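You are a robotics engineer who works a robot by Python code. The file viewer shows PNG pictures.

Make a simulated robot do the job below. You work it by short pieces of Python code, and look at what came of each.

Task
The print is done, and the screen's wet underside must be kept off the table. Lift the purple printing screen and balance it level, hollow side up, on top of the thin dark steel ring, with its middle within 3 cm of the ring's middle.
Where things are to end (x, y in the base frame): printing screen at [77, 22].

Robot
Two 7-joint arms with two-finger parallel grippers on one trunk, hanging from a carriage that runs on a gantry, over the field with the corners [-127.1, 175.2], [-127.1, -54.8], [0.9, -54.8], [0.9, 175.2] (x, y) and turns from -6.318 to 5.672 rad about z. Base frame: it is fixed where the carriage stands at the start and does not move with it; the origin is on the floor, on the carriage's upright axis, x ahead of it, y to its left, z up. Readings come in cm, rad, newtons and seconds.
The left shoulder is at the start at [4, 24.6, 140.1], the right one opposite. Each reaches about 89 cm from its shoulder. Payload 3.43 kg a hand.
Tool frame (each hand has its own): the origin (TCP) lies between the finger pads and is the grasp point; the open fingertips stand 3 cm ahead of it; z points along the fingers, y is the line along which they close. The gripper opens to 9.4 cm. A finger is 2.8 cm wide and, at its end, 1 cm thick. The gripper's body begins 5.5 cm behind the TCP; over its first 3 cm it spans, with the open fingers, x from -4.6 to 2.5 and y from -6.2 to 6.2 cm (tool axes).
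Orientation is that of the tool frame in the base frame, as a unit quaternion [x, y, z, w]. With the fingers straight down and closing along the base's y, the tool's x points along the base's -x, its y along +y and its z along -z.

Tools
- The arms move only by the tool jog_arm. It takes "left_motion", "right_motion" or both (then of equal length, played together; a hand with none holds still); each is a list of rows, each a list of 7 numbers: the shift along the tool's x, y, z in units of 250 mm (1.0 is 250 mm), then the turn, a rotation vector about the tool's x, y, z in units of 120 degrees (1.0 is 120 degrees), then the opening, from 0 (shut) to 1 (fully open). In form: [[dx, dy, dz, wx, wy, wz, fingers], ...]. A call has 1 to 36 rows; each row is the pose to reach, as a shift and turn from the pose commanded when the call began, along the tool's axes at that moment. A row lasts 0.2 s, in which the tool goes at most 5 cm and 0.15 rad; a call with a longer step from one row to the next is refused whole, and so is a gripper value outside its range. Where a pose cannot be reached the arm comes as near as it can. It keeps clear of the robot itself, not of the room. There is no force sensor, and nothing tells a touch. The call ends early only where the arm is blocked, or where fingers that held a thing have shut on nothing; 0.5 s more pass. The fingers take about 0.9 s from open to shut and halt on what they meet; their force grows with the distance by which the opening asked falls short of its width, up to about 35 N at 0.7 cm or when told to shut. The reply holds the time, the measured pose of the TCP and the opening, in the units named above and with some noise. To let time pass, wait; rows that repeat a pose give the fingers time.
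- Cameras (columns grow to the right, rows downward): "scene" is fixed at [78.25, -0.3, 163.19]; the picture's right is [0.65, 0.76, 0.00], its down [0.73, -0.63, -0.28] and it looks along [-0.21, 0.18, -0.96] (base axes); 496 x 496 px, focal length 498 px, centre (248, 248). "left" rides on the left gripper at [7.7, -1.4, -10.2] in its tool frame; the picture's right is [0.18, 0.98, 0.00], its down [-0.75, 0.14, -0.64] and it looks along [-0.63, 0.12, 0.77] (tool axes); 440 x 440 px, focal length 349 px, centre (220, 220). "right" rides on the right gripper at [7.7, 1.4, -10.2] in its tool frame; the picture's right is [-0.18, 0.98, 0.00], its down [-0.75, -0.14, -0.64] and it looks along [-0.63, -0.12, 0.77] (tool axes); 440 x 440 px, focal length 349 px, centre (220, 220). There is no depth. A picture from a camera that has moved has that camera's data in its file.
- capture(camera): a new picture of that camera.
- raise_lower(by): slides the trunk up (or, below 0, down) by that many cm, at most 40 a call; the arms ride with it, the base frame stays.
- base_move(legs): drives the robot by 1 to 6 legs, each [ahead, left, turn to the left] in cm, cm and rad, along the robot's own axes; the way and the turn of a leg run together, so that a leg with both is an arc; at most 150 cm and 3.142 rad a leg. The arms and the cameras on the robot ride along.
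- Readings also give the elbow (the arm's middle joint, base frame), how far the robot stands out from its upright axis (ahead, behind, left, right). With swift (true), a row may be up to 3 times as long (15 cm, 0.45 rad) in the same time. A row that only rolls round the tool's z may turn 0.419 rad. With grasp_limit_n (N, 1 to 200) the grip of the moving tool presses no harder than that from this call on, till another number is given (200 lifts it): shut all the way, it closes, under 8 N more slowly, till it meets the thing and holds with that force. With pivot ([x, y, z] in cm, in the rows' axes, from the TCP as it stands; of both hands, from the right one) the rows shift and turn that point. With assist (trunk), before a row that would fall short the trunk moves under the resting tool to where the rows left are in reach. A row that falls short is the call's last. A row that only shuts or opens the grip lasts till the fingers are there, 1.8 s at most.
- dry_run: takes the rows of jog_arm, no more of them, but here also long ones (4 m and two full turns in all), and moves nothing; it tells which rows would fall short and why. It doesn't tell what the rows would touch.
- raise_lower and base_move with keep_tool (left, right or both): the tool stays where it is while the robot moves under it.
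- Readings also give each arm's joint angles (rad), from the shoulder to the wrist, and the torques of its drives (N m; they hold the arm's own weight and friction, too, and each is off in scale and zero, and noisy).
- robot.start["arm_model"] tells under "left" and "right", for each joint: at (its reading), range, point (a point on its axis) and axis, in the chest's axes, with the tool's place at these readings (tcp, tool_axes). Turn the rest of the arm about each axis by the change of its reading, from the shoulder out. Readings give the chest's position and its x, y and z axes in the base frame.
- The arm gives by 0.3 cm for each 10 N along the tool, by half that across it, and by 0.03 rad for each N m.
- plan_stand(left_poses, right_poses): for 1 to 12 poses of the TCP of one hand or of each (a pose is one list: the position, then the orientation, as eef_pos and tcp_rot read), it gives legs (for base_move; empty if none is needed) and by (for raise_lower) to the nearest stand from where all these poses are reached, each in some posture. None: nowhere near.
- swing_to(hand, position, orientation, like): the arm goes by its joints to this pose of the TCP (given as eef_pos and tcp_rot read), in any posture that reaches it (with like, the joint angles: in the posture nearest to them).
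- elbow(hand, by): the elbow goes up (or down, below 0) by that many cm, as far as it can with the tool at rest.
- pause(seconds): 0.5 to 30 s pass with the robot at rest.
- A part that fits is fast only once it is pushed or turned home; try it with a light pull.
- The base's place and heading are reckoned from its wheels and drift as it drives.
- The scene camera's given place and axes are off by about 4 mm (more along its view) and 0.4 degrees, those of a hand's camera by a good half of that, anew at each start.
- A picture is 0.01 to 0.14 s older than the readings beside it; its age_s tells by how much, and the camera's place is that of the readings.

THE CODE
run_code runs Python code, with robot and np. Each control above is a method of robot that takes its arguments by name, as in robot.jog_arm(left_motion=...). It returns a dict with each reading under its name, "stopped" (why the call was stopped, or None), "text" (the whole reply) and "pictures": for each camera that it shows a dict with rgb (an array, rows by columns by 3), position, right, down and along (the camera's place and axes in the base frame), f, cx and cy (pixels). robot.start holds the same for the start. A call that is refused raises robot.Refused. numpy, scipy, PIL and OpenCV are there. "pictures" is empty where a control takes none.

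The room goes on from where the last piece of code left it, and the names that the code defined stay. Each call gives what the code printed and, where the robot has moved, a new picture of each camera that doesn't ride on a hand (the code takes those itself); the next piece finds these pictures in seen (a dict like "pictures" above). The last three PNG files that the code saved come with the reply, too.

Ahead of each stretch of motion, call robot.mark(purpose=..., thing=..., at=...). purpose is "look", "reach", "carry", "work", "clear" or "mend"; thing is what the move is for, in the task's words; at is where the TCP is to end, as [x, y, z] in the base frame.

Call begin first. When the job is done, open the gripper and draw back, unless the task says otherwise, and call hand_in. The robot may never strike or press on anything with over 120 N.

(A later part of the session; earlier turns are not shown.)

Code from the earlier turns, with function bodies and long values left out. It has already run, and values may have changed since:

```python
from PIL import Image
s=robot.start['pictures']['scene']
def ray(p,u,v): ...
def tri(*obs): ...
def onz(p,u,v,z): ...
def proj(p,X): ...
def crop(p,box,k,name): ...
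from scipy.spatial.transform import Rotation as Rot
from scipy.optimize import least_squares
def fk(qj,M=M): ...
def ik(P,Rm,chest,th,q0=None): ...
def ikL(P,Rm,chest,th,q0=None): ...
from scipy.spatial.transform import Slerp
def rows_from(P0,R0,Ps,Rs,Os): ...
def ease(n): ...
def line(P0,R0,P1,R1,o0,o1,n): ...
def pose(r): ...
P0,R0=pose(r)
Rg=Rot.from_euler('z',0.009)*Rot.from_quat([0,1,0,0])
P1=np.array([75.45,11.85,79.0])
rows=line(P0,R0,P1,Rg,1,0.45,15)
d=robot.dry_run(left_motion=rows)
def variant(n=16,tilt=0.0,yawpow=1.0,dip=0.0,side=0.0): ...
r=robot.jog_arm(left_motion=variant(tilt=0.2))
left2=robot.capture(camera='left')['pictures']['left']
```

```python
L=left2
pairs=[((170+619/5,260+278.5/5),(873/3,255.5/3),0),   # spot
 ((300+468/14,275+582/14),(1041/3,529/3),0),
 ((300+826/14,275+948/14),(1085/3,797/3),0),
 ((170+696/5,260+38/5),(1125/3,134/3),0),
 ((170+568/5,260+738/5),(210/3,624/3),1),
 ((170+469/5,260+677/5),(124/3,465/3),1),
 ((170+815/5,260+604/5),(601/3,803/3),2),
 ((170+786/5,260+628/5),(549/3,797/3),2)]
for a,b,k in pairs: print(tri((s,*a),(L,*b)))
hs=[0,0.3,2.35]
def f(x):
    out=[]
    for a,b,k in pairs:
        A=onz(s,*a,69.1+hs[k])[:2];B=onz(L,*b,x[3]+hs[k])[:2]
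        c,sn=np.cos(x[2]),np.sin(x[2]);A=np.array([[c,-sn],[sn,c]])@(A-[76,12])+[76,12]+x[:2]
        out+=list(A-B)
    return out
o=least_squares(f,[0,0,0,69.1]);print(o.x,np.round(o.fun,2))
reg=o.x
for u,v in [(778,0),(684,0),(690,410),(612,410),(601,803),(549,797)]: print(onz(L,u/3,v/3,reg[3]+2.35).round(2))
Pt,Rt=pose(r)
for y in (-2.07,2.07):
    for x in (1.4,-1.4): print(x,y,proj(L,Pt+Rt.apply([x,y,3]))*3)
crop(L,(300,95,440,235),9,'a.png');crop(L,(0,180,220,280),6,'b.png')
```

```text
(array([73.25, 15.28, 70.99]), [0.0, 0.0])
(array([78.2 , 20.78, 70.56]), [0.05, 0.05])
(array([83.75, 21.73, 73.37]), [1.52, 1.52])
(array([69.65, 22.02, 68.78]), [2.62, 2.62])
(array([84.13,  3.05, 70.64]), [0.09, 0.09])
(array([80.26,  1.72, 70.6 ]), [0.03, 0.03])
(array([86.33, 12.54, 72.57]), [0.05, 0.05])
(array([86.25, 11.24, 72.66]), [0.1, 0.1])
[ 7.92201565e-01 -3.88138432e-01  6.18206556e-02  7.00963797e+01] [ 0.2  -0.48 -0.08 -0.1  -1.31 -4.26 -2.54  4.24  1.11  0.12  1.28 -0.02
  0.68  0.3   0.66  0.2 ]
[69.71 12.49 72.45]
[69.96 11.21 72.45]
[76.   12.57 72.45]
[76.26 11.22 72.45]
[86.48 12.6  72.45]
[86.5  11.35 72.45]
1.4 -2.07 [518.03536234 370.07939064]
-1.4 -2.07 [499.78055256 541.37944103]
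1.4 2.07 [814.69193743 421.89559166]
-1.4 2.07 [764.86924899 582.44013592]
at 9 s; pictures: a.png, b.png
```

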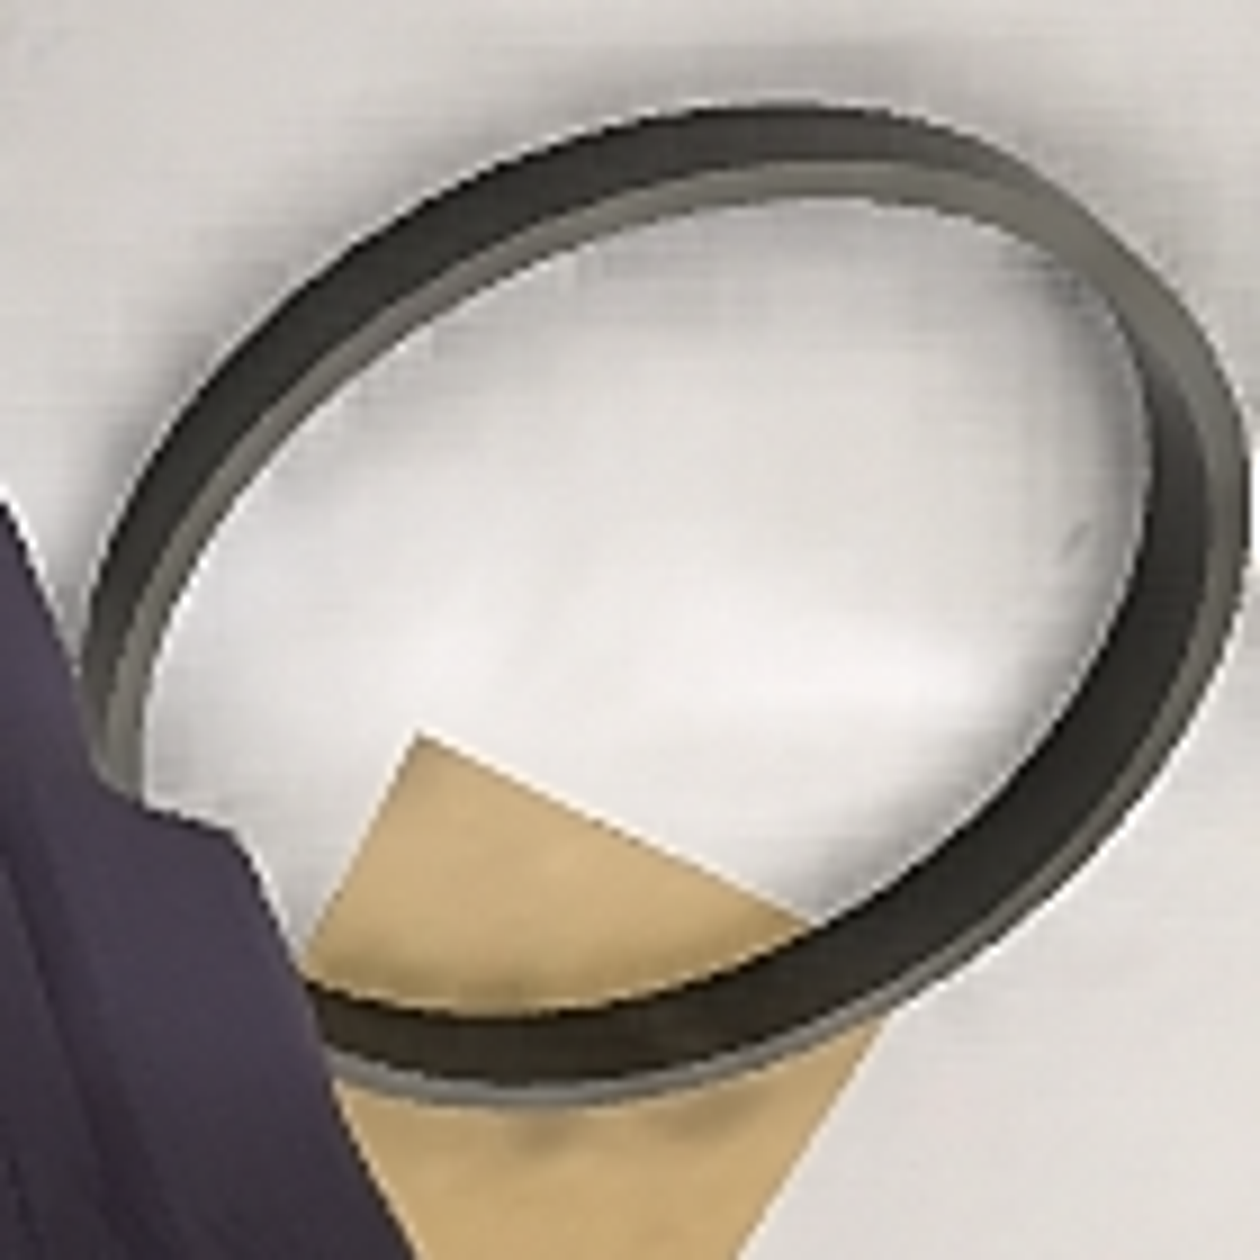

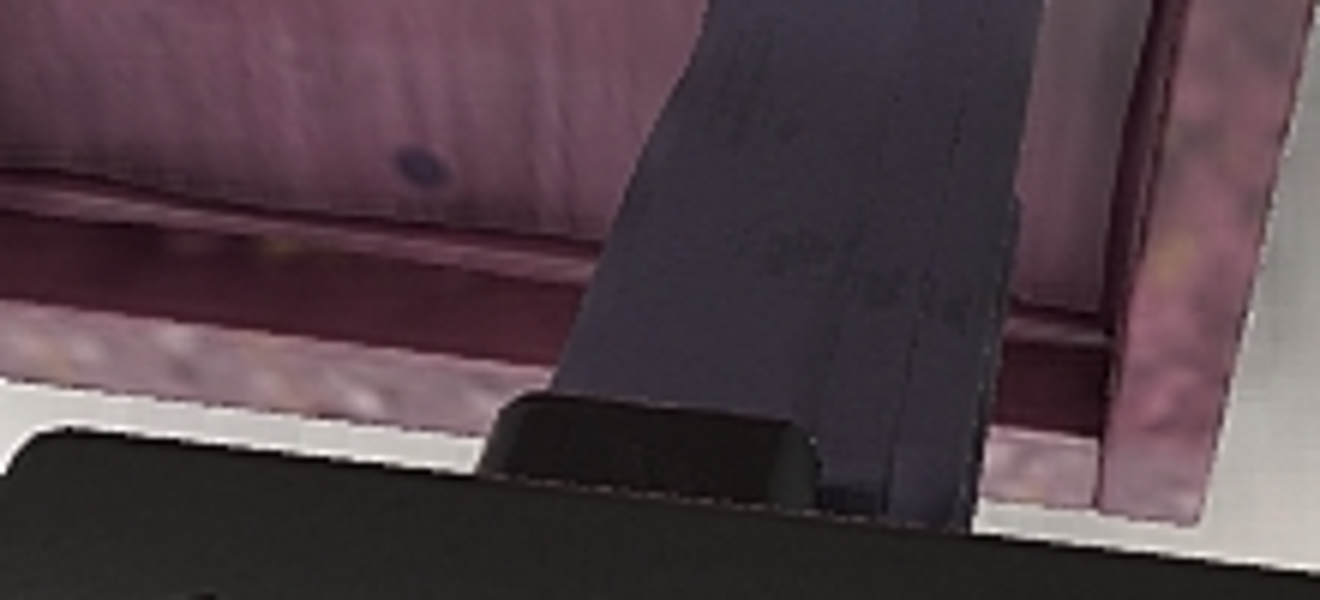

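```python
S5=lambda u,v:(170+u/5,260+v/5)
obs=[ # (level, {cam:(u,v)})
 ('t',dict(s=S5(619,278.5),L2=(873/3,255.5/3))),
 ('t',dict(s=(300+466/14,275+582/14),L2=(300+420/9,95+730/9))),
 ('t',dict(s=S5(640,164),L2=(1125/3,134/3))),
 ('m',dict(s=S5(568,738),L2=(420/6,180+166/6))),
 ('m',dict(s=S5(469,677),L2=(124/3,465/3))),
 ('r',dict(s=S5(815,604),L2=(1200/6,180+526/6))),
 ('r',dict(s=S5(786,628),L2=(1098/6,180+513/6))),
 ('t',dict(s=(65,445),R0=(99,84.5))),
 ('t',dict(s=(166.3,424.6),R0=(267.5,140.7))),
 ('t',dict(s=(211.8,433.5),R0=(315,182))),
 ('t',dict(s=(157,367),R0=(311,43.5))),
 ('r',dict(s=(170+15.3,280+65.5),R0=(340+362/7,318/7))),
 ('r',dict(s=(170+21.1,280+61.3),R0=(340+469/7,294/7))),
 ('r',dict(s=(170+29.4,280+56.8),R0=(340+615/7,305/7))),
 ('r',dict(s=(170+48.8,280+98.8),R0=(340+350/7,930/7))),
 ('m',dict(s=(170+59.0,280+74.5),R0=(340+620/7,675/7))),
]
def pert(p,e,base=None):
    B=np.array([p['right'],p['down'],p['along']]).T
    pos=p['position']+B@e[:3];B=B@Rot.from_rotvec(e[3:6]).as_matrix()
    if base is not None:
        Rz=Rot.from_euler('z',base[2]).as_matrix();pos=Rz@pos+[base[0],base[1],0];B=Rz@B
    return dict(p,position=pos,right=B[:,0],down=B[:,1],along=B[:,2])
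pics=dict(s=s,R0=right0,L2=left2)
sig=np.r_[[.3,.3,.6],[np.radians(.3)]*3,[.17,.17,.3],[np.radians(.2)]*3,[.17,.17,.3],[np.radians(.2)]*3,[.2,.2,.005]]
def cams(x):
    e=x[:21]*sig;out={}
    for k,p in pics.items():
        out[k]=pert(p,e[0:6],e[18:21]) if k[0]=='s' else pert(p,e[6:12],e[18:21]) if k[0]=='R' else pert(p,e[12:18])
    return out
def res(x):
    C=cams(x);z=dict(t=x[21],m=x[22],r=x[23]);out=list(x[:21])
    for i,(lv,ob) in enumerate(obs):
        X=[x[24+2*i],x[25+2*i],z[lv]]
        for k,uv in ob.items(): out+=list((proj(C[k],X)-uv)/(0.4 if k[0]=='s' else 0.7))
    return np.array(out)
def solve():
    x0=np.r_[np.zeros(21),69.5,69.8,72,np.concatenate([onz(pics[list(ob)[0]],*list(ob.values())[0],70)[:2] for lv,ob in obs])]
    o=least_squares(res,x0);cov=np.linalg.inv(o.jac.T@o.jac)
    print('z',o.x[21:24].round(2),np.sqrt(np.diag(cov))[21:24].round(2));print(o.x[:21].round(1));print(o.fun[21:].round(1));return o.x
X=solve();print(X[24:].reshape(-1,2).round(2))
print({k:v for k,v in seen['scene'].items() if k!='rgb'})
```

```text
z [69.96 70.17 72.14] [0.33 0.31 0.29]
[-0.1 -0.1 -0.3 -0.1 -0.1  0.7  0.4  0.9 -0.1 -0.7  0.4  0.1 -0.1 -1.
  0.2  0.4  0.1  0.2  0.8  0.3  0.3]
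[ 0.4  0.5  0.  -0.3 -0.2  0.3  0.2  0.   0.   0.1  0.  -0.   0.2 -0.
 -0.1 -0.1 -1.3  0.2  0.6  0.4  0.  -0.3 -0.2  0.2  1.1 -0.5 -0.7 -0.5
 -0.2 -0.1  0.1  0.1  0.4 -0.3 -0.6  0.1 -0.2  0.1  0.3  0.1 -0.1 -0.3
 -0.1  0.2  0.1  0.8  0.3 -0.5 -0.7 -0.1  0.5  0.5  0.4 -0.2 -0.4 -0.1
  0.   0.1  0.  -0.1 -0.1 -0.   0.1  0.1]
[[ 73.38  15.47]
 [ 78.33  20.93]
 [ 70.64  19.02]
 [ 84.27   2.98]
 [ 80.34   1.61]
 [ 86.51  12.55]
 [ 86.47  11.28]
 [ 63.76 -30.14]
 [ 72.78 -14.6 ]
 [ 79.2   -9.51]
 [ 63.84  -9.73]
 [ 64.62  -3.36]
 [ 64.64  -2.09]
 [ 65.05  -0.38]
 [ 73.    -2.5 ]
 [ 70.8    1.63]]
{'position': array([ 78.25,  -0.3 , 163.19]), 'right': array([0.6547, 0.7559, 0.    ]), 'down': array([ 0.7252, -0.6282, -0.2818]), 'along': array([-0.213 ,  0.1845, -0.9595]), 'f': 497.9, 'cx': 248.0, 'cy': 248.0, 'age_s': 0.017}
at 9 s; pictures: none, as the robot has not moved
```

```python
def geom(X):
    Cm=cams(X);zt,zm,zr=X[21:24]
    C=np.array([onz(Cm['s'],*S5(u,v),zr) for u,v in [(77,428),(403,148),(815,604),(484,919)]])
    print('screen',C.round(2),C.mean(0).round(2))
    for u,v in [(778,0),(684,0),(690,410),(601,803),(549,797)]: print(onz(Cm['L2'],u/3,v/3,zr).round(2))
    K=lambda pts:[(300+u/9,95+v/9) for u,v in pts]
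    ob=K([(790,101),(600,131),(400,221),(250,334),(130,500),(95,600),(940,123)])     # outer bottom
    it=K([(830,200),(600,236),(400,343),(250,478),(160,650),(143,760),(1000,228)])     # inner top
    ib=K([(500,1015),(700,978),(900,880),(1060,720),(1135,560),(1151,450),(350,994)])  # inner bottom
    ot=K([(530,1109),(720,1084),(900,1013),(1100,858),(1210,690),(1253,510),(400,1100)]) # outer top
    def f(x):
        out=[]
        for pts,rad,z in ((ob,x[2],zt),(it,x[3],zt+x[4]),(ib,x[3],zt),(ot,x[2],zt+x[4])):
            out+=[np.linalg.norm(onz(Cm['L2'],*p,z)[:2]-x[:2])-rad for p in pts]
        return out
    o=least_squares(f,[77,22,3.7,3.5,1]);print('ring',o.x.round(2),np.abs(o.fun).max().round(2))
    return C,o.x
C,ring=geom(X)
```

```text
screen [[64.6  -3.32 72.14]
 [64.57 12.32 72.14]
 [86.52 12.54 72.14]
 [86.63 -3.23 72.14]] [75.58  4.58 72.14]
[69.61 12.48 72.14]
[69.86 11.19 72.14]
[75.95 12.56 72.14]
[86.49 12.59 72.14]
[86.52 11.32 72.14]
ring [77.21 21.92  3.76  3.53  0.93] 0.03
at 9 s; pictures: none, as the robot has not moved
```

```python
def look(n=6,cam='left'):
    rs=[robot.capture(camera=cam) for _ in range(n)]
    ps=[x['pictures'][cam] for x in rs]
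    p=dict(ps[-1])
    p['rgb']=np.mean([q['rgb'] for q in ps],0).round().astype(np.uint8)
    for k in ('position','right','down','along'): p[k]=np.mean([q[k] for q in ps],0)
    P=np.mean([x['left_eef_pos'] for x in rs],0);R=Rot.from_quat([x['left_tcp_rot'] for x in rs]).mean()
    tq=np.mean([x['left_joint torques'] for x in rs],0)
    print('P',P.round(2),'tilt',(R*Rot.from_quat([0,1,0,0]).inv()).as_rotvec().round(4),'tq',tq.round(2),'open',rs[-1]['left_opening'],'t',rs[-1]['time_s'])
    return p,P,R
L2b,Pa,Ra=look()
print(L2b['position'],left2['position'])
pics['L2']=L2b
Rg=Rot.from_euler('z',0.007)*Rot.from_quat([0,1,0,0])
robot.mark(purpose="reach",thing="purple printing screen",at=[75.58,11.85,73.7])
r=robot.jog_arm(left_motion=line(Pa,Ra,[75.58,11.85,73.9],Rg,0.45,0.45,5));print(r['text'])
L3,Pb,Rb=look()
Image.fromarray(L3['rgb']).resize((1320,1320),Image.BICUBIC).save('left3.png')
```

```text
Traceback (most recent call last):
  File "code13", line 12, in <module>
    L2b,Pa,Ra=look()
              ~~~~^^
  File "code13", line 8, in look
    P=np.mean([x['left_eef_pos'] for x in rs],0);R=Rot.from_quat([x['left_tcp_rot'] for x in rs]).mean()
               ~^^^^^^^^^^^^^^^^
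KeyError: 'left_eef_pos'
at 9 s; pictures: none, as the robot has not moved
```

```python
for i in range(3):
    c=robot.capture(camera='left');print({k:v for k,v in c.items() if k!='pictures'},{k:v for k,v in c['pictures']['left'].items() if k!='rgb'})
print({k:v for k,v in left2.items() if k!='rgb'})
```

```text
{'stopped': None, 'text': 'taken', 'taken': ''} {'position': array([67.67, 10.45, 89.41]), 'right': array([-0.1886,  0.9821, -0.001 ]), 'down': array([0.7493, 0.1446, 0.6463]), 'along': array([ 0.6349,  0.1212, -0.7631]), 'f': 348.7, 'cx': 220.0, 'cy': 220.0, 'age_s': 0.018}
{'stopped': None, 'text': 'taken', 'taken': ''} {'position': array([67.67, 10.45, 89.41]), 'right': array([-0.1886,  0.9821, -0.001 ]), 'down': array([0.7493, 0.1446, 0.6463]), 'along': array([ 0.6349,  0.1212, -0.7631]), 'f': 348.7, 'cx': 220.0, 'cy': 220.0, 'age_s': 0.018}
{'stopped': None, 'text': 'taken', 'taken': ''} {'position': array([67.67, 10.45, 89.41]), 'right': array([-0.1886,  0.9821, -0.001 ]), 'down': array([0.7493, 0.1446, 0.6463]), 'along': array([ 0.6349,  0.1212, -0.7631]), 'f': 348.7, 'cx': 220.0, 'cy': 220.0, 'age_s': 0.018}
{'position': array([67.67, 10.45, 89.41]), 'right': array([-0.1886,  0.9821, -0.001 ]), 'down': array([0.7493, 0.1446, 0.6463]), 'along': array([ 0.6349,  0.1212, -0.7631]), 'f': 348.7, 'cx': 220.0, 'cy': 220.0, 'age_s': 0.018}
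at 9 s; pictures: none, as the robot has not moved
```

```python
def tilt(R): return (R*Rot.from_quat([0,1,0,0]).inv()).as_rotvec().round(4)
Pa,Ra=pose(r)
Pc=(Pa+P1)/2;Rc=Rot.concatenate([Ra,Rg]).mean()
Rg=Rot.from_euler('z',0.007)*Rot.from_quat([0,1,0,0])
robot.mark(purpose="reach",thing="purple printing screen",at=[75.58,11.85,73.7])
Pn=np.array([75.58,11.85,73.9])
r=robot.jog_arm(left_motion=line(Pc,Rc,Pn,Rg,0.45,0.45,5));print(r['text'])
Pc,Rc=Pn,Rg
L3=robot.capture(camera='left')['pictures']['left'];r3=r
Image.fromarray(L3['rgb']).resize((1320,1320),Image.BICUBIC).save('left3.png')
```

```text
time_s: 10.1
left_eef_pos: [76.0, 11.91, 75.09]
left_tcp_rot: [-0.006, 1.0, 0.006, 0.002]
left_opening: 4.14
left_joint angles: [0.48, 0.319, 0.513, 1.025, 0.201, -1.595, -0.073]
left_joint torques: [6.33, 3.88, 0.25, -0.41, -0.5, 1.86, -0.27]
left_elbow: [39.57, 14.05, 96.26]
right_eef_pos: [35.27, -53.92, 77.13]
right_tcp_rot: [0.346, 0.938, -0.001, 0.001]
right_opening: 9.37
right_joint angles: [0.609, -0.066, -0.098, 1.018, 0.033, -1.628, 0.084]
right_joint torques: [13.95, -1.57, -1.43, 6.52, 0.07, 0.35, -0.45]
right_elbow: [4.98, -33.71, 97.2]
left joints allow a turn about the tool's z of: [4.538, -5.411]
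trunk travel left (down, up): [-46.4, 31.7]
robot x, y, heading: [0.17, 0.15, -0.71]
stands out: [66.5, 9.4, 63.9, 30.6]
chest position: [0.09, 0.12, 123.22]
chest axes: [[0.759, -0.6511, 0.0003], [0.6511, 0.759, 0.001], [-0.0009, -0.0005, 1.0]]
at 10 s; pictures: scene, left3.png
```

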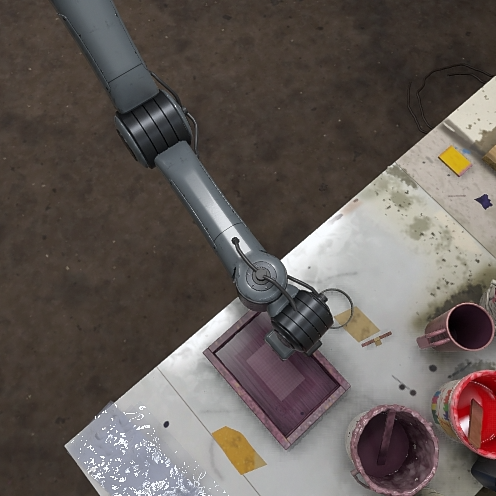

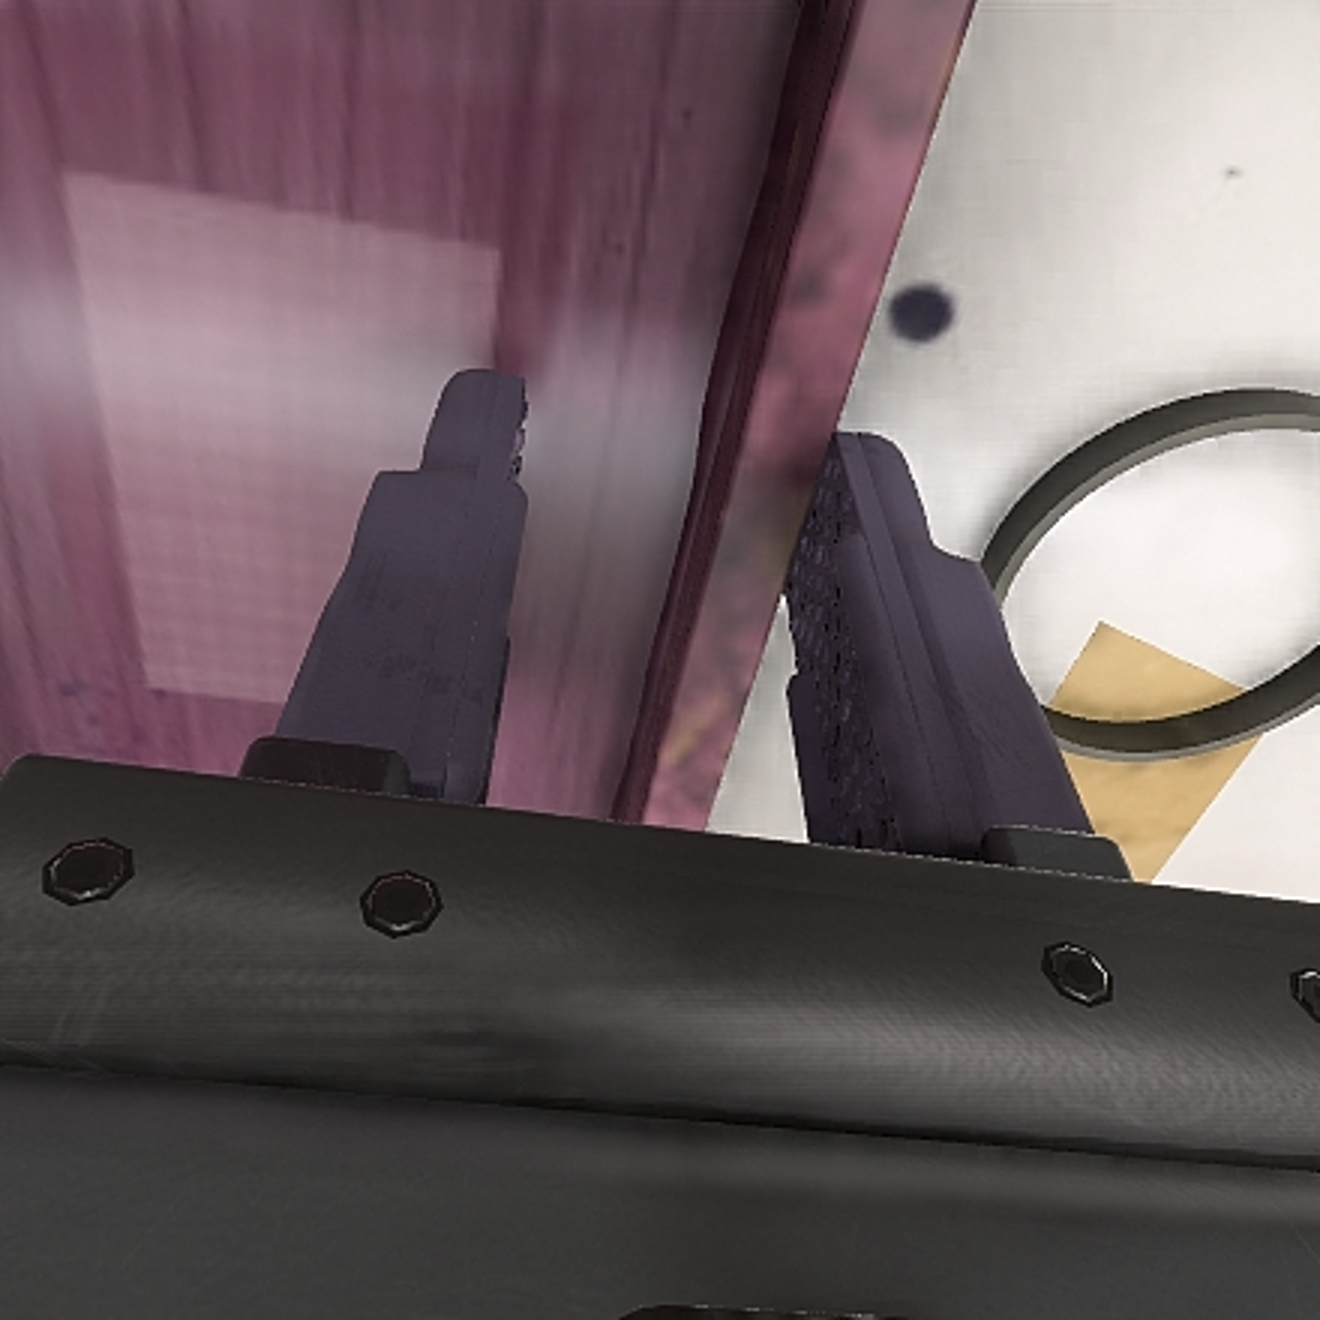

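```python
s3=seen['scene']
s3b=robot.capture(camera='scene')['pictures']['scene']
print(np.abs(s3['rgb'].astype(int)-s3b['rgb'])[290:460,190:360].mean())
crop(s3b,(190,280,370,460),7,'a.png')
print({k:v for k,v in s3b.items() if k!='rgb'})
Cm=cams(X);L3p=pert(L3,(X[:21]*sig)[12:18])
for u,v in [(975,0),(858,0),(838,425),(745,425),(706,830),(645,822)]: print(onz(L3p,u/3,v/3,72.12).round(2))
for u,v in [(63,173),(499,247),(146,686)]: print('mesh',onz(L3p,u/3,v/3,70.17).round(2))
for u,v in [(922,313),(1101,621),(1233,173)]: print('table',onz(L3p,u/3,v/3,69.96).round(2))
```

```text
0.7980507497116494
{'position': array([ 78.25,  -0.3 , 163.19]), 'right': array([0.6547, 0.7559, 0.    ]), 'down': array([ 0.7252, -0.6282, -0.2818]), 'along': array([-0.213 ,  0.1845, -0.9595]), 'f': 497.9, 'cx': 248.0, 'cy': 248.0, 'age_s': 0.047}
[69.31 14.2  72.12]
[69.55 12.96 72.12]
[74.38 14.28 72.12]
[74.63 13.02 72.12]
[82.93 14.39 72.12]
[82.92 13.22 72.12]
mesh [73.73  3.51 70.17]
mesh [73.57  9.33 70.17]
mesh [83.05  3.59 70.17]
table [73.39 15.59 69.96]
table [78.28 20.94 69.96]
table [70.69 19.1  69.96]
at 10 s; pictures: a.png
```

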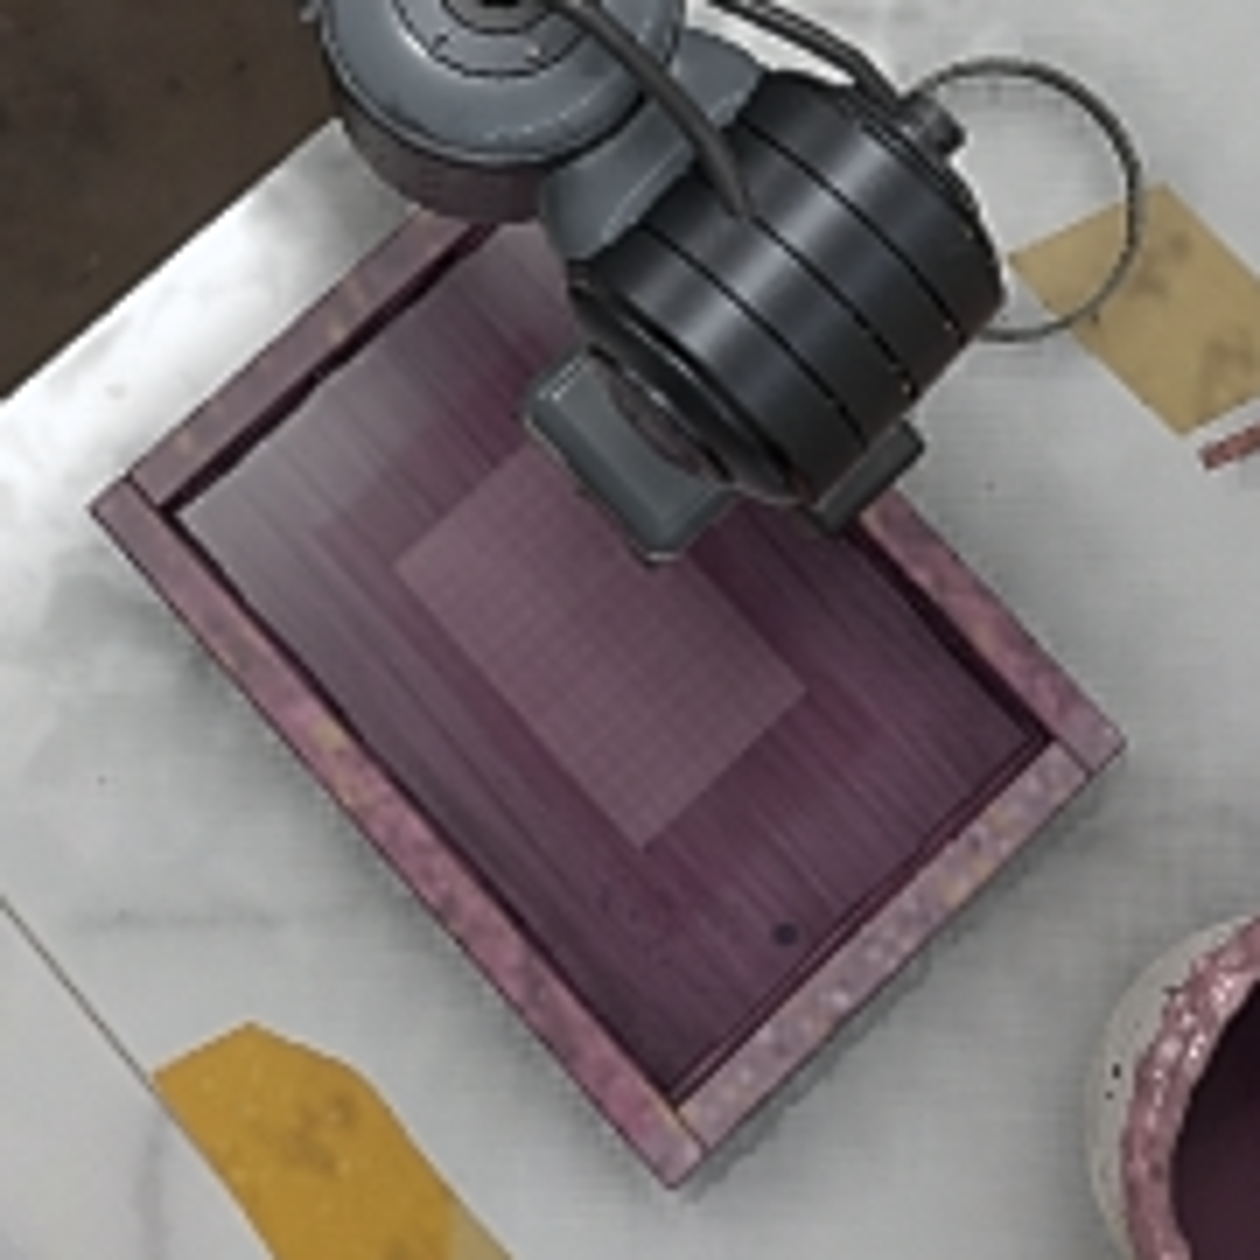

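```python
C3=np.array([onz(Cm['s'],190+u/7,280+v/7,72.14) for u,v in [(87,509),(1130,742),(671,1194)]]);print(C3.round(2),((C3[0]+C3[1])/2).round(2))
cx=(C3[0]+C3[1])[0]/2
gy=13.65+(cx-74.5)*0.014
print(cx,gy)
Rg=Rot.from_euler('z',0.012)*Rot.from_quat([0,1,0,0])
robot.mark(purpose="mend",thing="purple printing screen",at=[float(cx),float(gy),76.5])
Pn=np.array([cx,gy,76.5])
Ps=[Pc+[0,0,1.0],Pc+[0,0,2.2],np.r_[(Pc+(Pn-Pc)*0.2)[:2],76.8],np.r_[(Pc+(Pn-Pc)*0.7)[:2],76.9],Pn]
r=robot.jog_arm(left_motion=rows_from(Pc,Rc,Ps,[Rc,Rc,Rg,Rg,Rg],[0.45]*5));print(r['text'])
Pc,Rc=Pn,Rg
L4=robot.capture(camera='left')['pictures']['left'];r4=r
Image.fromarray(L4['rgb']).resize((1320,1320),Image.BICUBIC).save('left4.png')
```

```text
[[67.59 -1.8  72.14]
 [89.3  14.38 72.14]
 [89.57 -1.49 72.14]] [78.45  6.29 72.14]
78.44554272961994 13.70523759821468
time_s: 11.6
left_eef_pos: [78.35, 13.69, 76.41]
left_tcp_rot: [-0.008, 1.0, 0.001, -0.002]
left_opening: 4.14
left_joint angles: [0.564, 0.386, 0.532, 0.899, 0.169, -1.574, -0.091]
left_joint torques: [16.41, 10.9, 0.3, 8.66, 0.01, -0.17, 0.07]
left_elbow: [42.64, 14.86, 98.39]
right_eef_pos: [35.37, -53.88, 77.24]
right_tcp_rot: [0.346, 0.938, -0.001, 0.001]
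right_opening: 9.37
right_joint angles: [0.607, -0.066, -0.098, 1.021, 0.033, -1.632, 0.084]
right_joint torques: [14.22, -1.47, -1.38, 6.37, 0.07, 0.26, -0.44]
right_elbow: [4.98, -33.71, 97.2]
left joints allow a turn about the tool's z of: [4.363, -4.189]
trunk travel left (down, up): [-46.4, 31.7]
robot x, y, heading: [0.18, 0.15, -0.71]
stands out: [66.5, 9.4, 67.0, 30.7]
chest position: [0.11, 0.09, 123.1]
chest axes: [[0.7589, -0.6512, 0.0], [0.6512, 0.7589, -0.0002], [0.0001, 0.0001, 1.0]]
at 12 s; pictures: scene, left4.png
```

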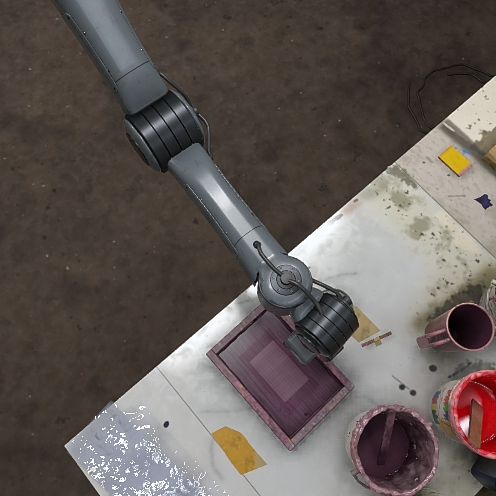

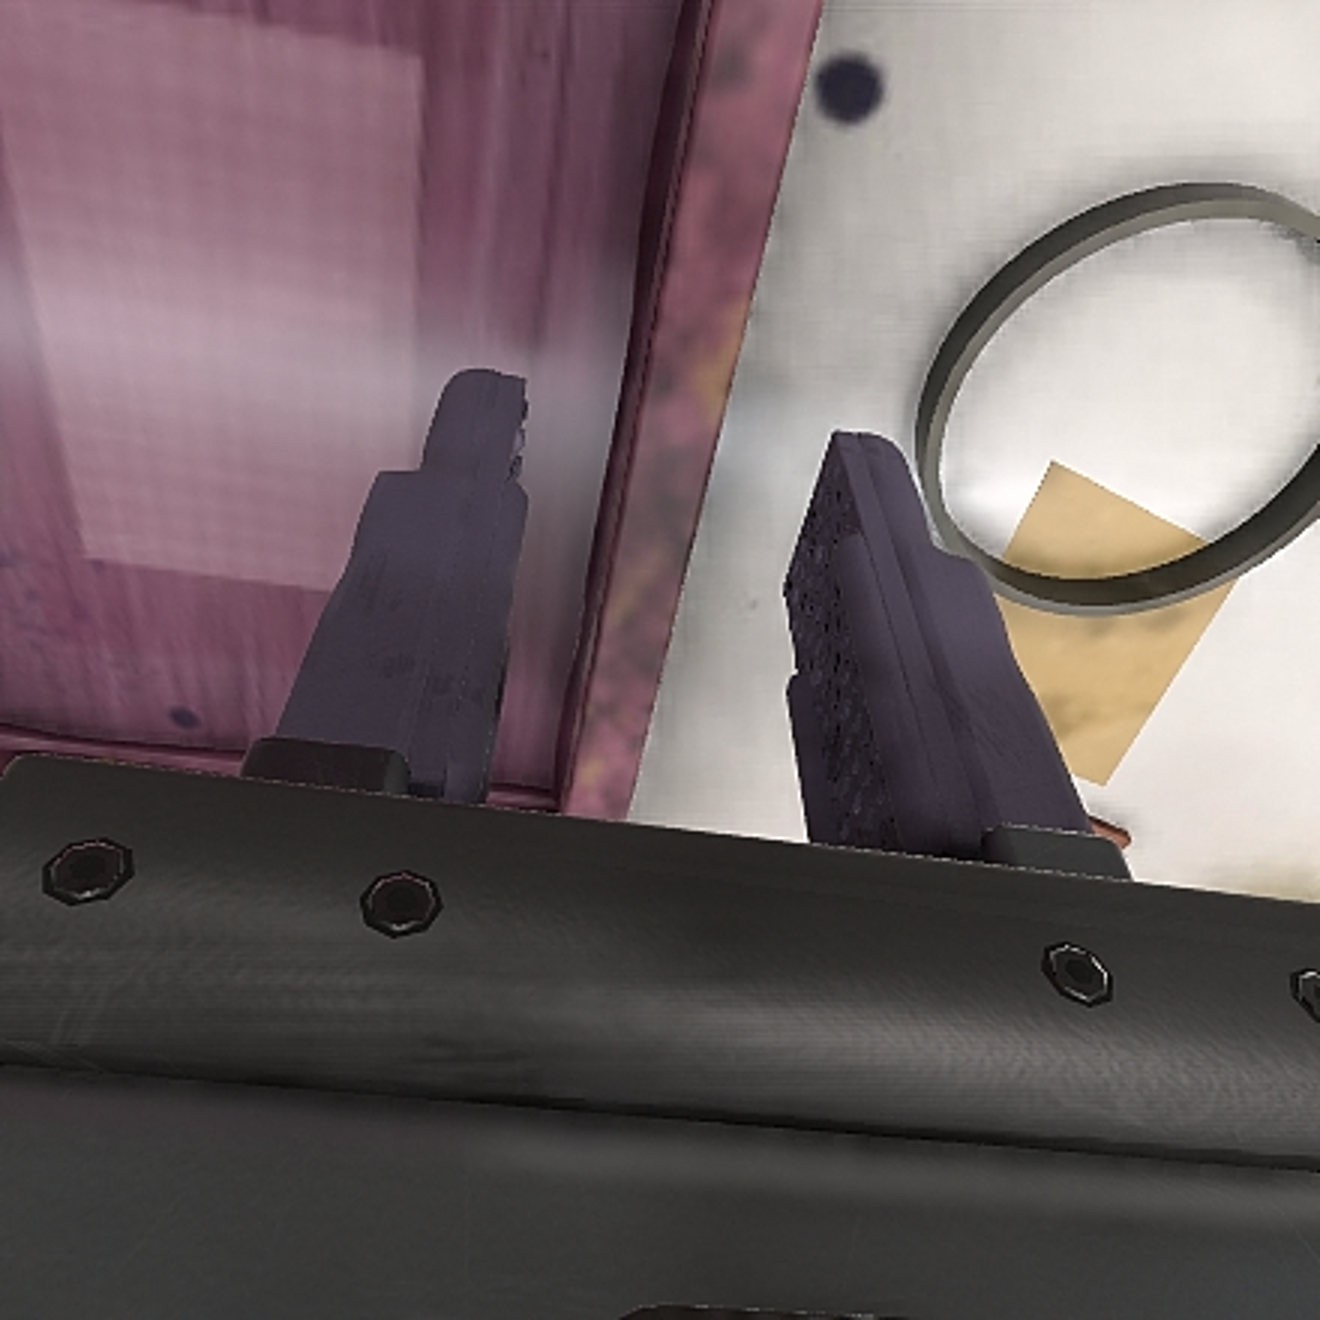

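```python
s4=seen['scene']
crop(s4,(190,280,370,460),7,'a.png')
eL=(X[:21]*sig)[12:18]
L4p=pert(L4,eL)
for u,v in [(824,0),(715,0),(722,420),(636,420),(628,820),(568,812)]: print(onz(L4p,u/3,v/3,72.12).round(2))
for u,v in [(422,58),(85,556),(183,717)]: print('mesh',onz(L4p,u/3,v/3,70.17).round(2))
for u,v in [(849,89),(1051,459)]: print('table',onz(L4p,u/3,v/3,69.96).round(2))
print(tri((Cm['L2'],873/3,255.5/3),(L4p,849/3,89/3),(L3p,922/3,313/3)),tri((Cm['L2'],1040/3,528.5/3),(L4p,1051/3,459/3),(L3p,1101/3,621/3)))
crop(L4,(345,250,395,300),16,'b.png');crop(s4,(352,320,402,360),20,'c.png')
```

```text
[72.29 14.61 72.12]
[72.54 13.35 72.12]
[77.78 14.7  72.12]
[78.03 13.42 72.12]
[86.87 14.9  72.12]
[86.87 13.66 72.12]
mesh [74.23  9.69 70.17]
mesh [83.76  3.95 70.17]
mesh [87.67  5.39 70.17]
table [73.47 15.62 69.96]
table [78.4  20.98 69.96]
(array([73.51, 15.66, 69.61]), [0.09, 0.04, 0.06]) (array([78.54, 21.16, 69.59]), [0.04, 0.02, 0.04])
at 12 s; pictures: a.png, b.png, c.png
```

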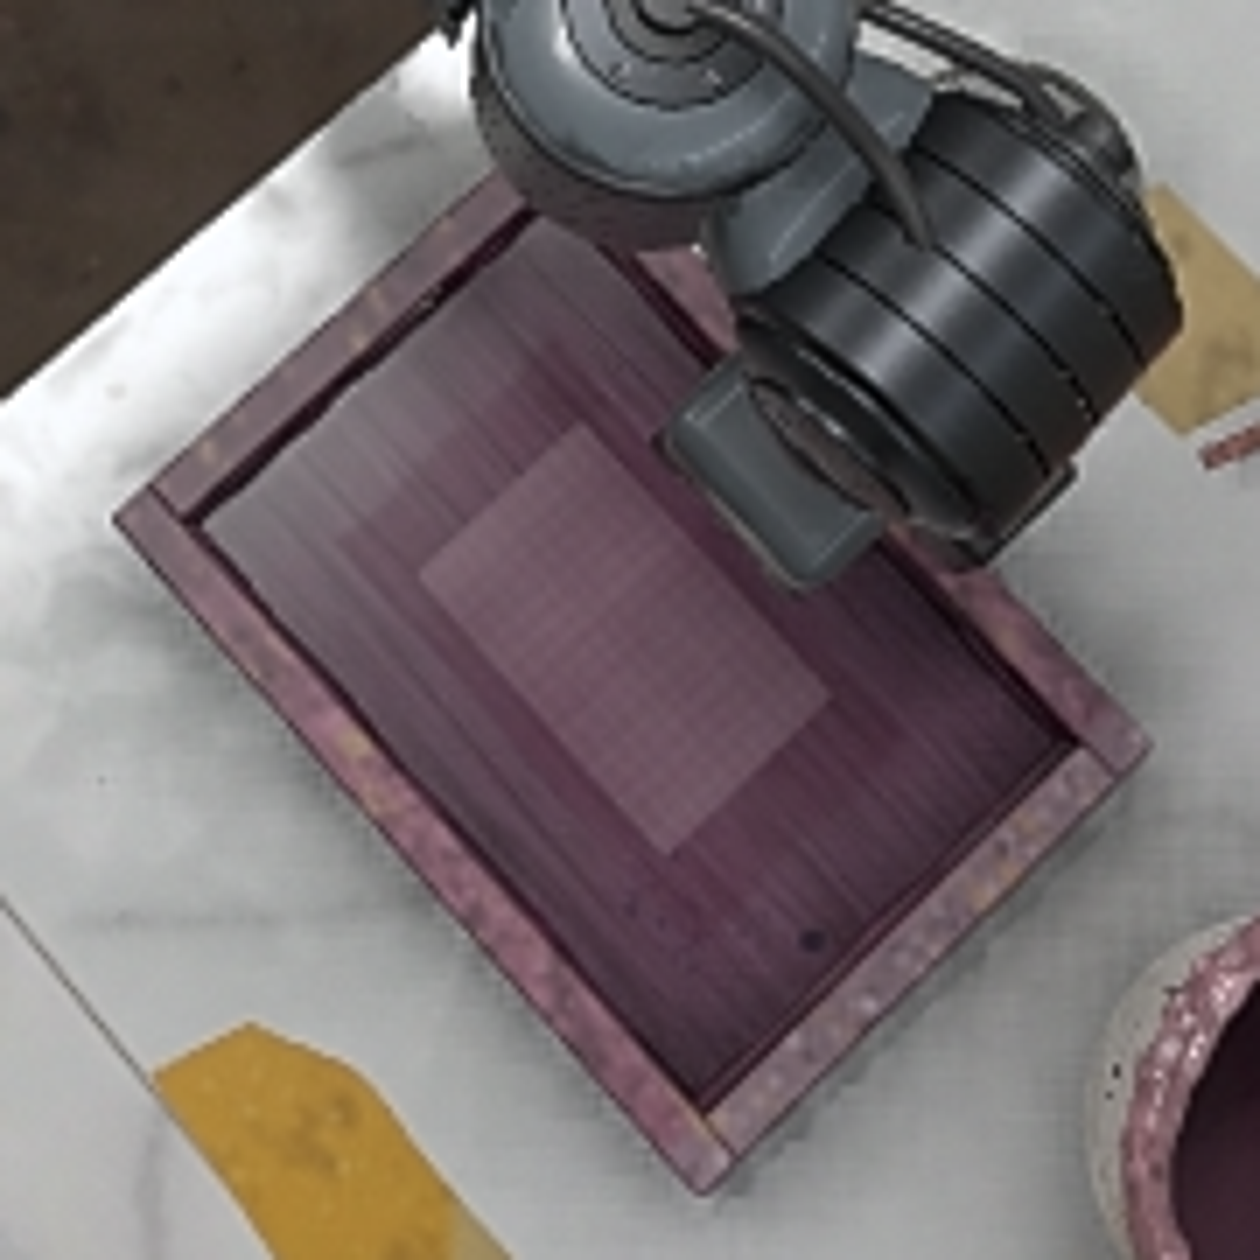

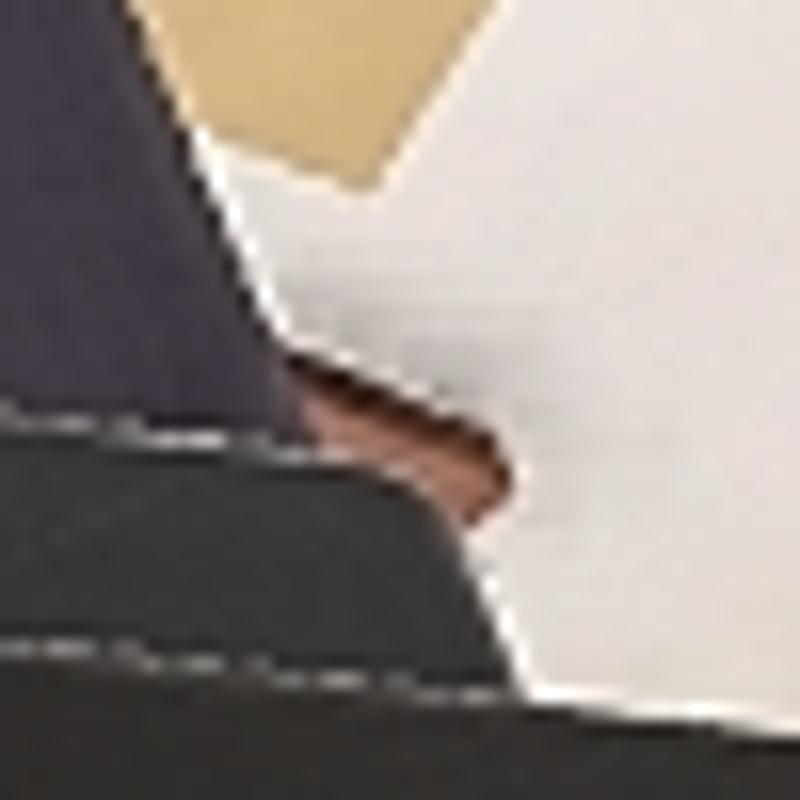

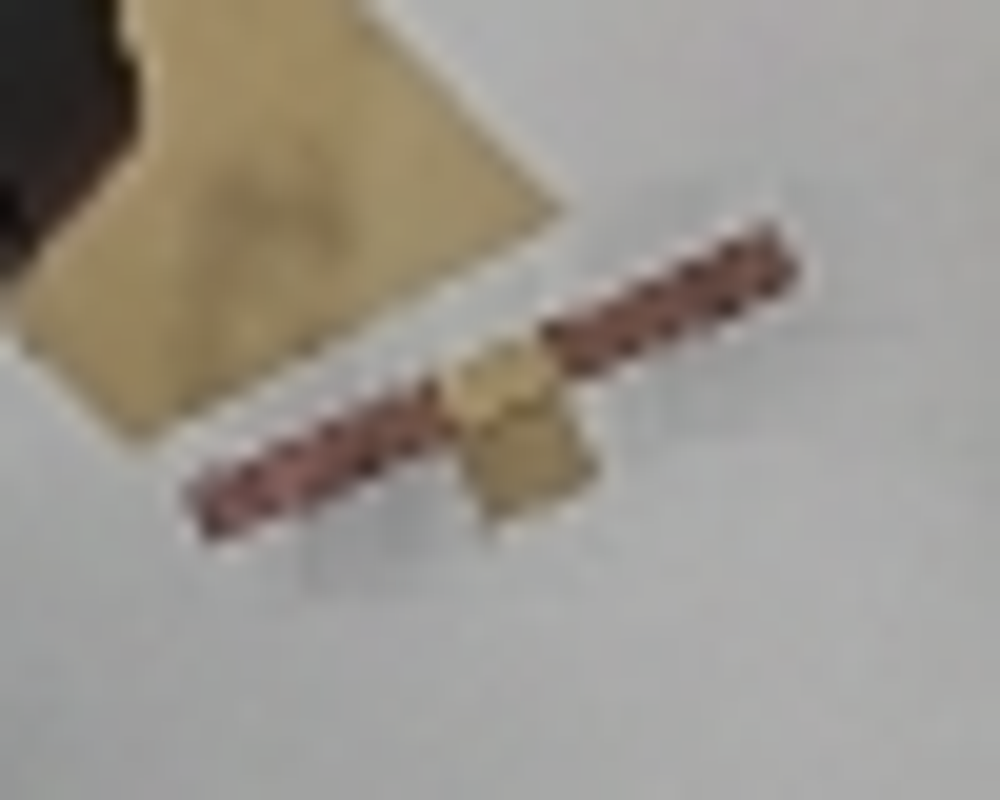

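```python
C4=np.array([onz(Cm['s'],190+u/7,280+v/7,72.14) for u,v in [(109,519),(1156,743),(703,1197)]]);print(C4.round(2),((C4[0]+C4[1])/2).round(2))
Rg=Rot.from_euler('z',0.018)*Rot.from_quat([0,1,0,0])
Pn=np.array([78.95,14.03,73.65])
robot.mark(purpose="reach",thing="purple printing screen",at=Pn.tolist())
Ps=[Pc+(Pn-Pc)*np.array([a,a,b]) for a,b in [(0.5,0.12),(0.9,0.42),(1,0.78),(1,1)]]
r=robot.jog_arm(left_motion=rows_from(Pc,Rc,Ps,[Rg]*4,[0.45]*4));print(r['text'])
Pc,Rc=Pn,Rg
L5=robot.capture(camera='left')['pictures']['left'];r5=r
Image.fromarray(L5['rgb']).resize((1320,1320),Image.BICUBIC).save('left5.png')
```

```text
[[68.16 -1.54 72.14]
 [89.75 14.86 72.14]
 [90.13 -0.95 72.14]] [78.95  6.66 72.14]
time_s: 12.8
left_eef_pos: [78.93, 14.19, 73.49]
left_tcp_rot: [-0.008, 1.0, 0.002, -0.001]
left_opening: 4.14
left_joint angles: [0.602, 0.403, 0.539, 0.756, 0.152, -1.466, -0.087]
left_joint torques: [17.0, 11.52, 0.26, 8.37, -0.03, -0.08, 0.11]
left_elbow: [43.33, 14.39, 99.53]
right_eef_pos: [35.38, -53.87, 77.24]
right_tcp_rot: [0.346, 0.938, -0.001, 0.001]
right_opening: 9.37
right_joint angles: [0.609, -0.066, -0.098, 1.021, 0.033, -1.632, 0.084]
right_joint torques: [14.24, -1.48, -1.47, 6.43, 0.08, 0.26, -0.43]
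right_elbow: [4.92, -33.69, 97.17]
left joints allow a turn about the tool's z of: [4.014, -3.84]
trunk travel left (down, up): [-46.4, 31.7]
robot x, y, heading: [0.18, 0.15, -0.71]
stands out: [66.5, 9.4, 67.5, 30.7]
chest position: [0.12, 0.1, 123.1]
chest axes: [[0.7589, -0.6512, 0.0], [0.6512, 0.7589, 0.0], [0.0, 0.0, 1.0]]
at 13 s; pictures: scene, left5.png
```

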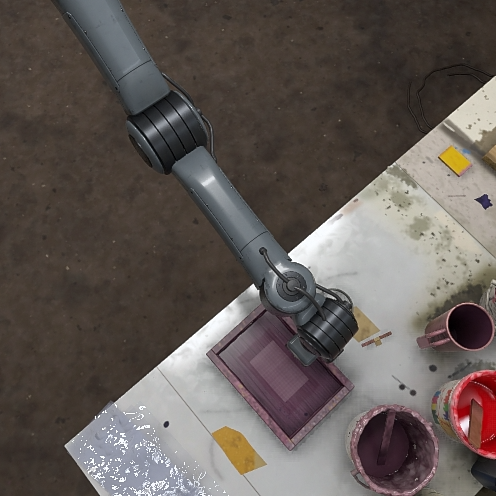

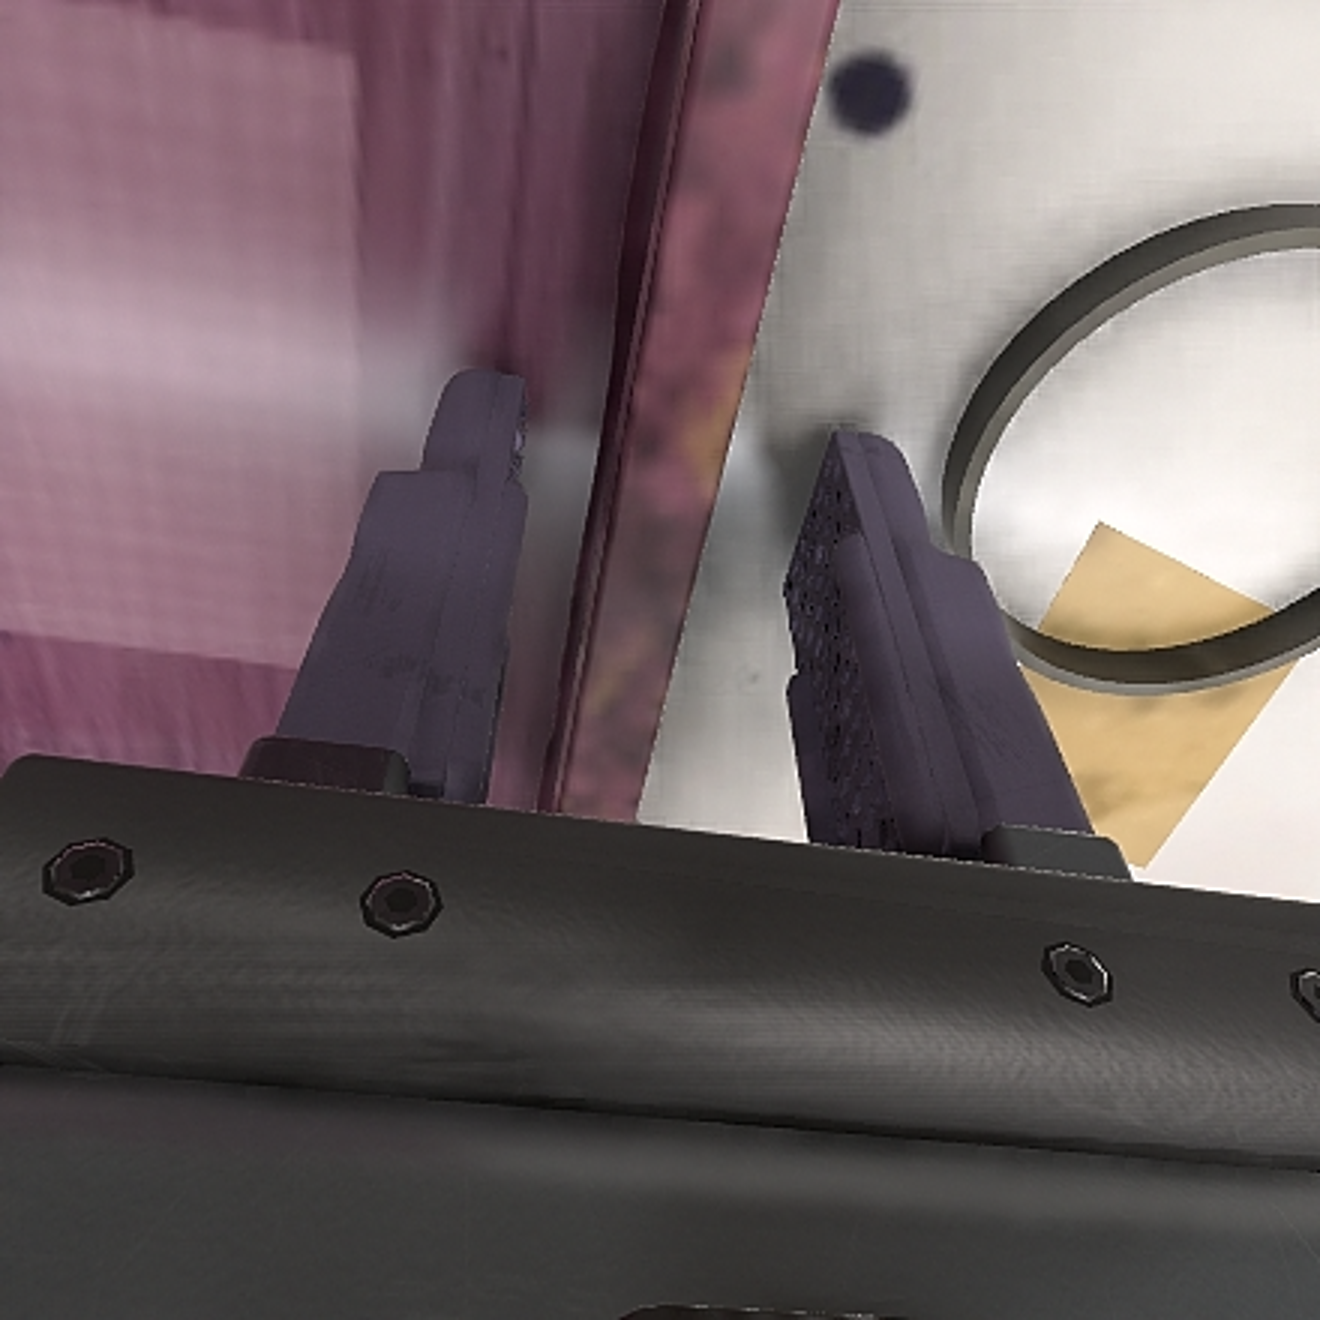

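```python
r=robot.jog_arm(left_motion=[[0,0,0,0,0,0,0]]);print(r['text'])
L6=robot.capture(camera='left')['pictures']['left'];r6=r
s6=robot.capture(camera='scene')['pictures']['scene']
Image.fromarray(L6['rgb']).resize((1320,1320),Image.BICUBIC).save('left6.png')
crop(s6,(190,280,370,460),7,'a.png')
```

```text
time_s: 13.9
left_eef_pos: [78.95, 14.19, 73.53]
left_tcp_rot: [-0.009, 1.0, 0.0, -0.001]
left_opening: 1.53
left_joint angles: [0.602, 0.403, 0.546, 0.757, 0.15, -1.468, -0.089]
left_joint torques: [17.02, 10.91, 0.13, 7.97, -0.08, -0.03, 0.03]
left_elbow: [43.33, 14.39, 99.53]
right_eef_pos: [35.39, -53.87, 77.24]
right_tcp_rot: [0.346, 0.938, -0.001, 0.001]
right_opening: 9.37
right_joint angles: [0.609, -0.066, -0.098, 1.019, 0.033, -1.632, 0.084]
right_joint torques: [14.09, -1.48, -1.43, 6.32, 0.09, 0.29, -0.43]
right_elbow: [4.92, -33.69, 97.17]
left joints allow a turn about the tool's z of: [4.014, -3.84]
trunk travel left (down, up): [-46.4, 31.7]
robot x, y, heading: [0.18, 0.15, -0.71]
stands out: [66.5, 9.4, 67.6, 30.7]
chest position: [0.12, 0.09, 123.11]
chest axes: [[0.7589, -0.6512, 0.0], [0.6512, 0.7589, 0.0], [0.0, 0.0, 1.0]]
at 14 s; pictures: scene, left6.png, a.png
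```

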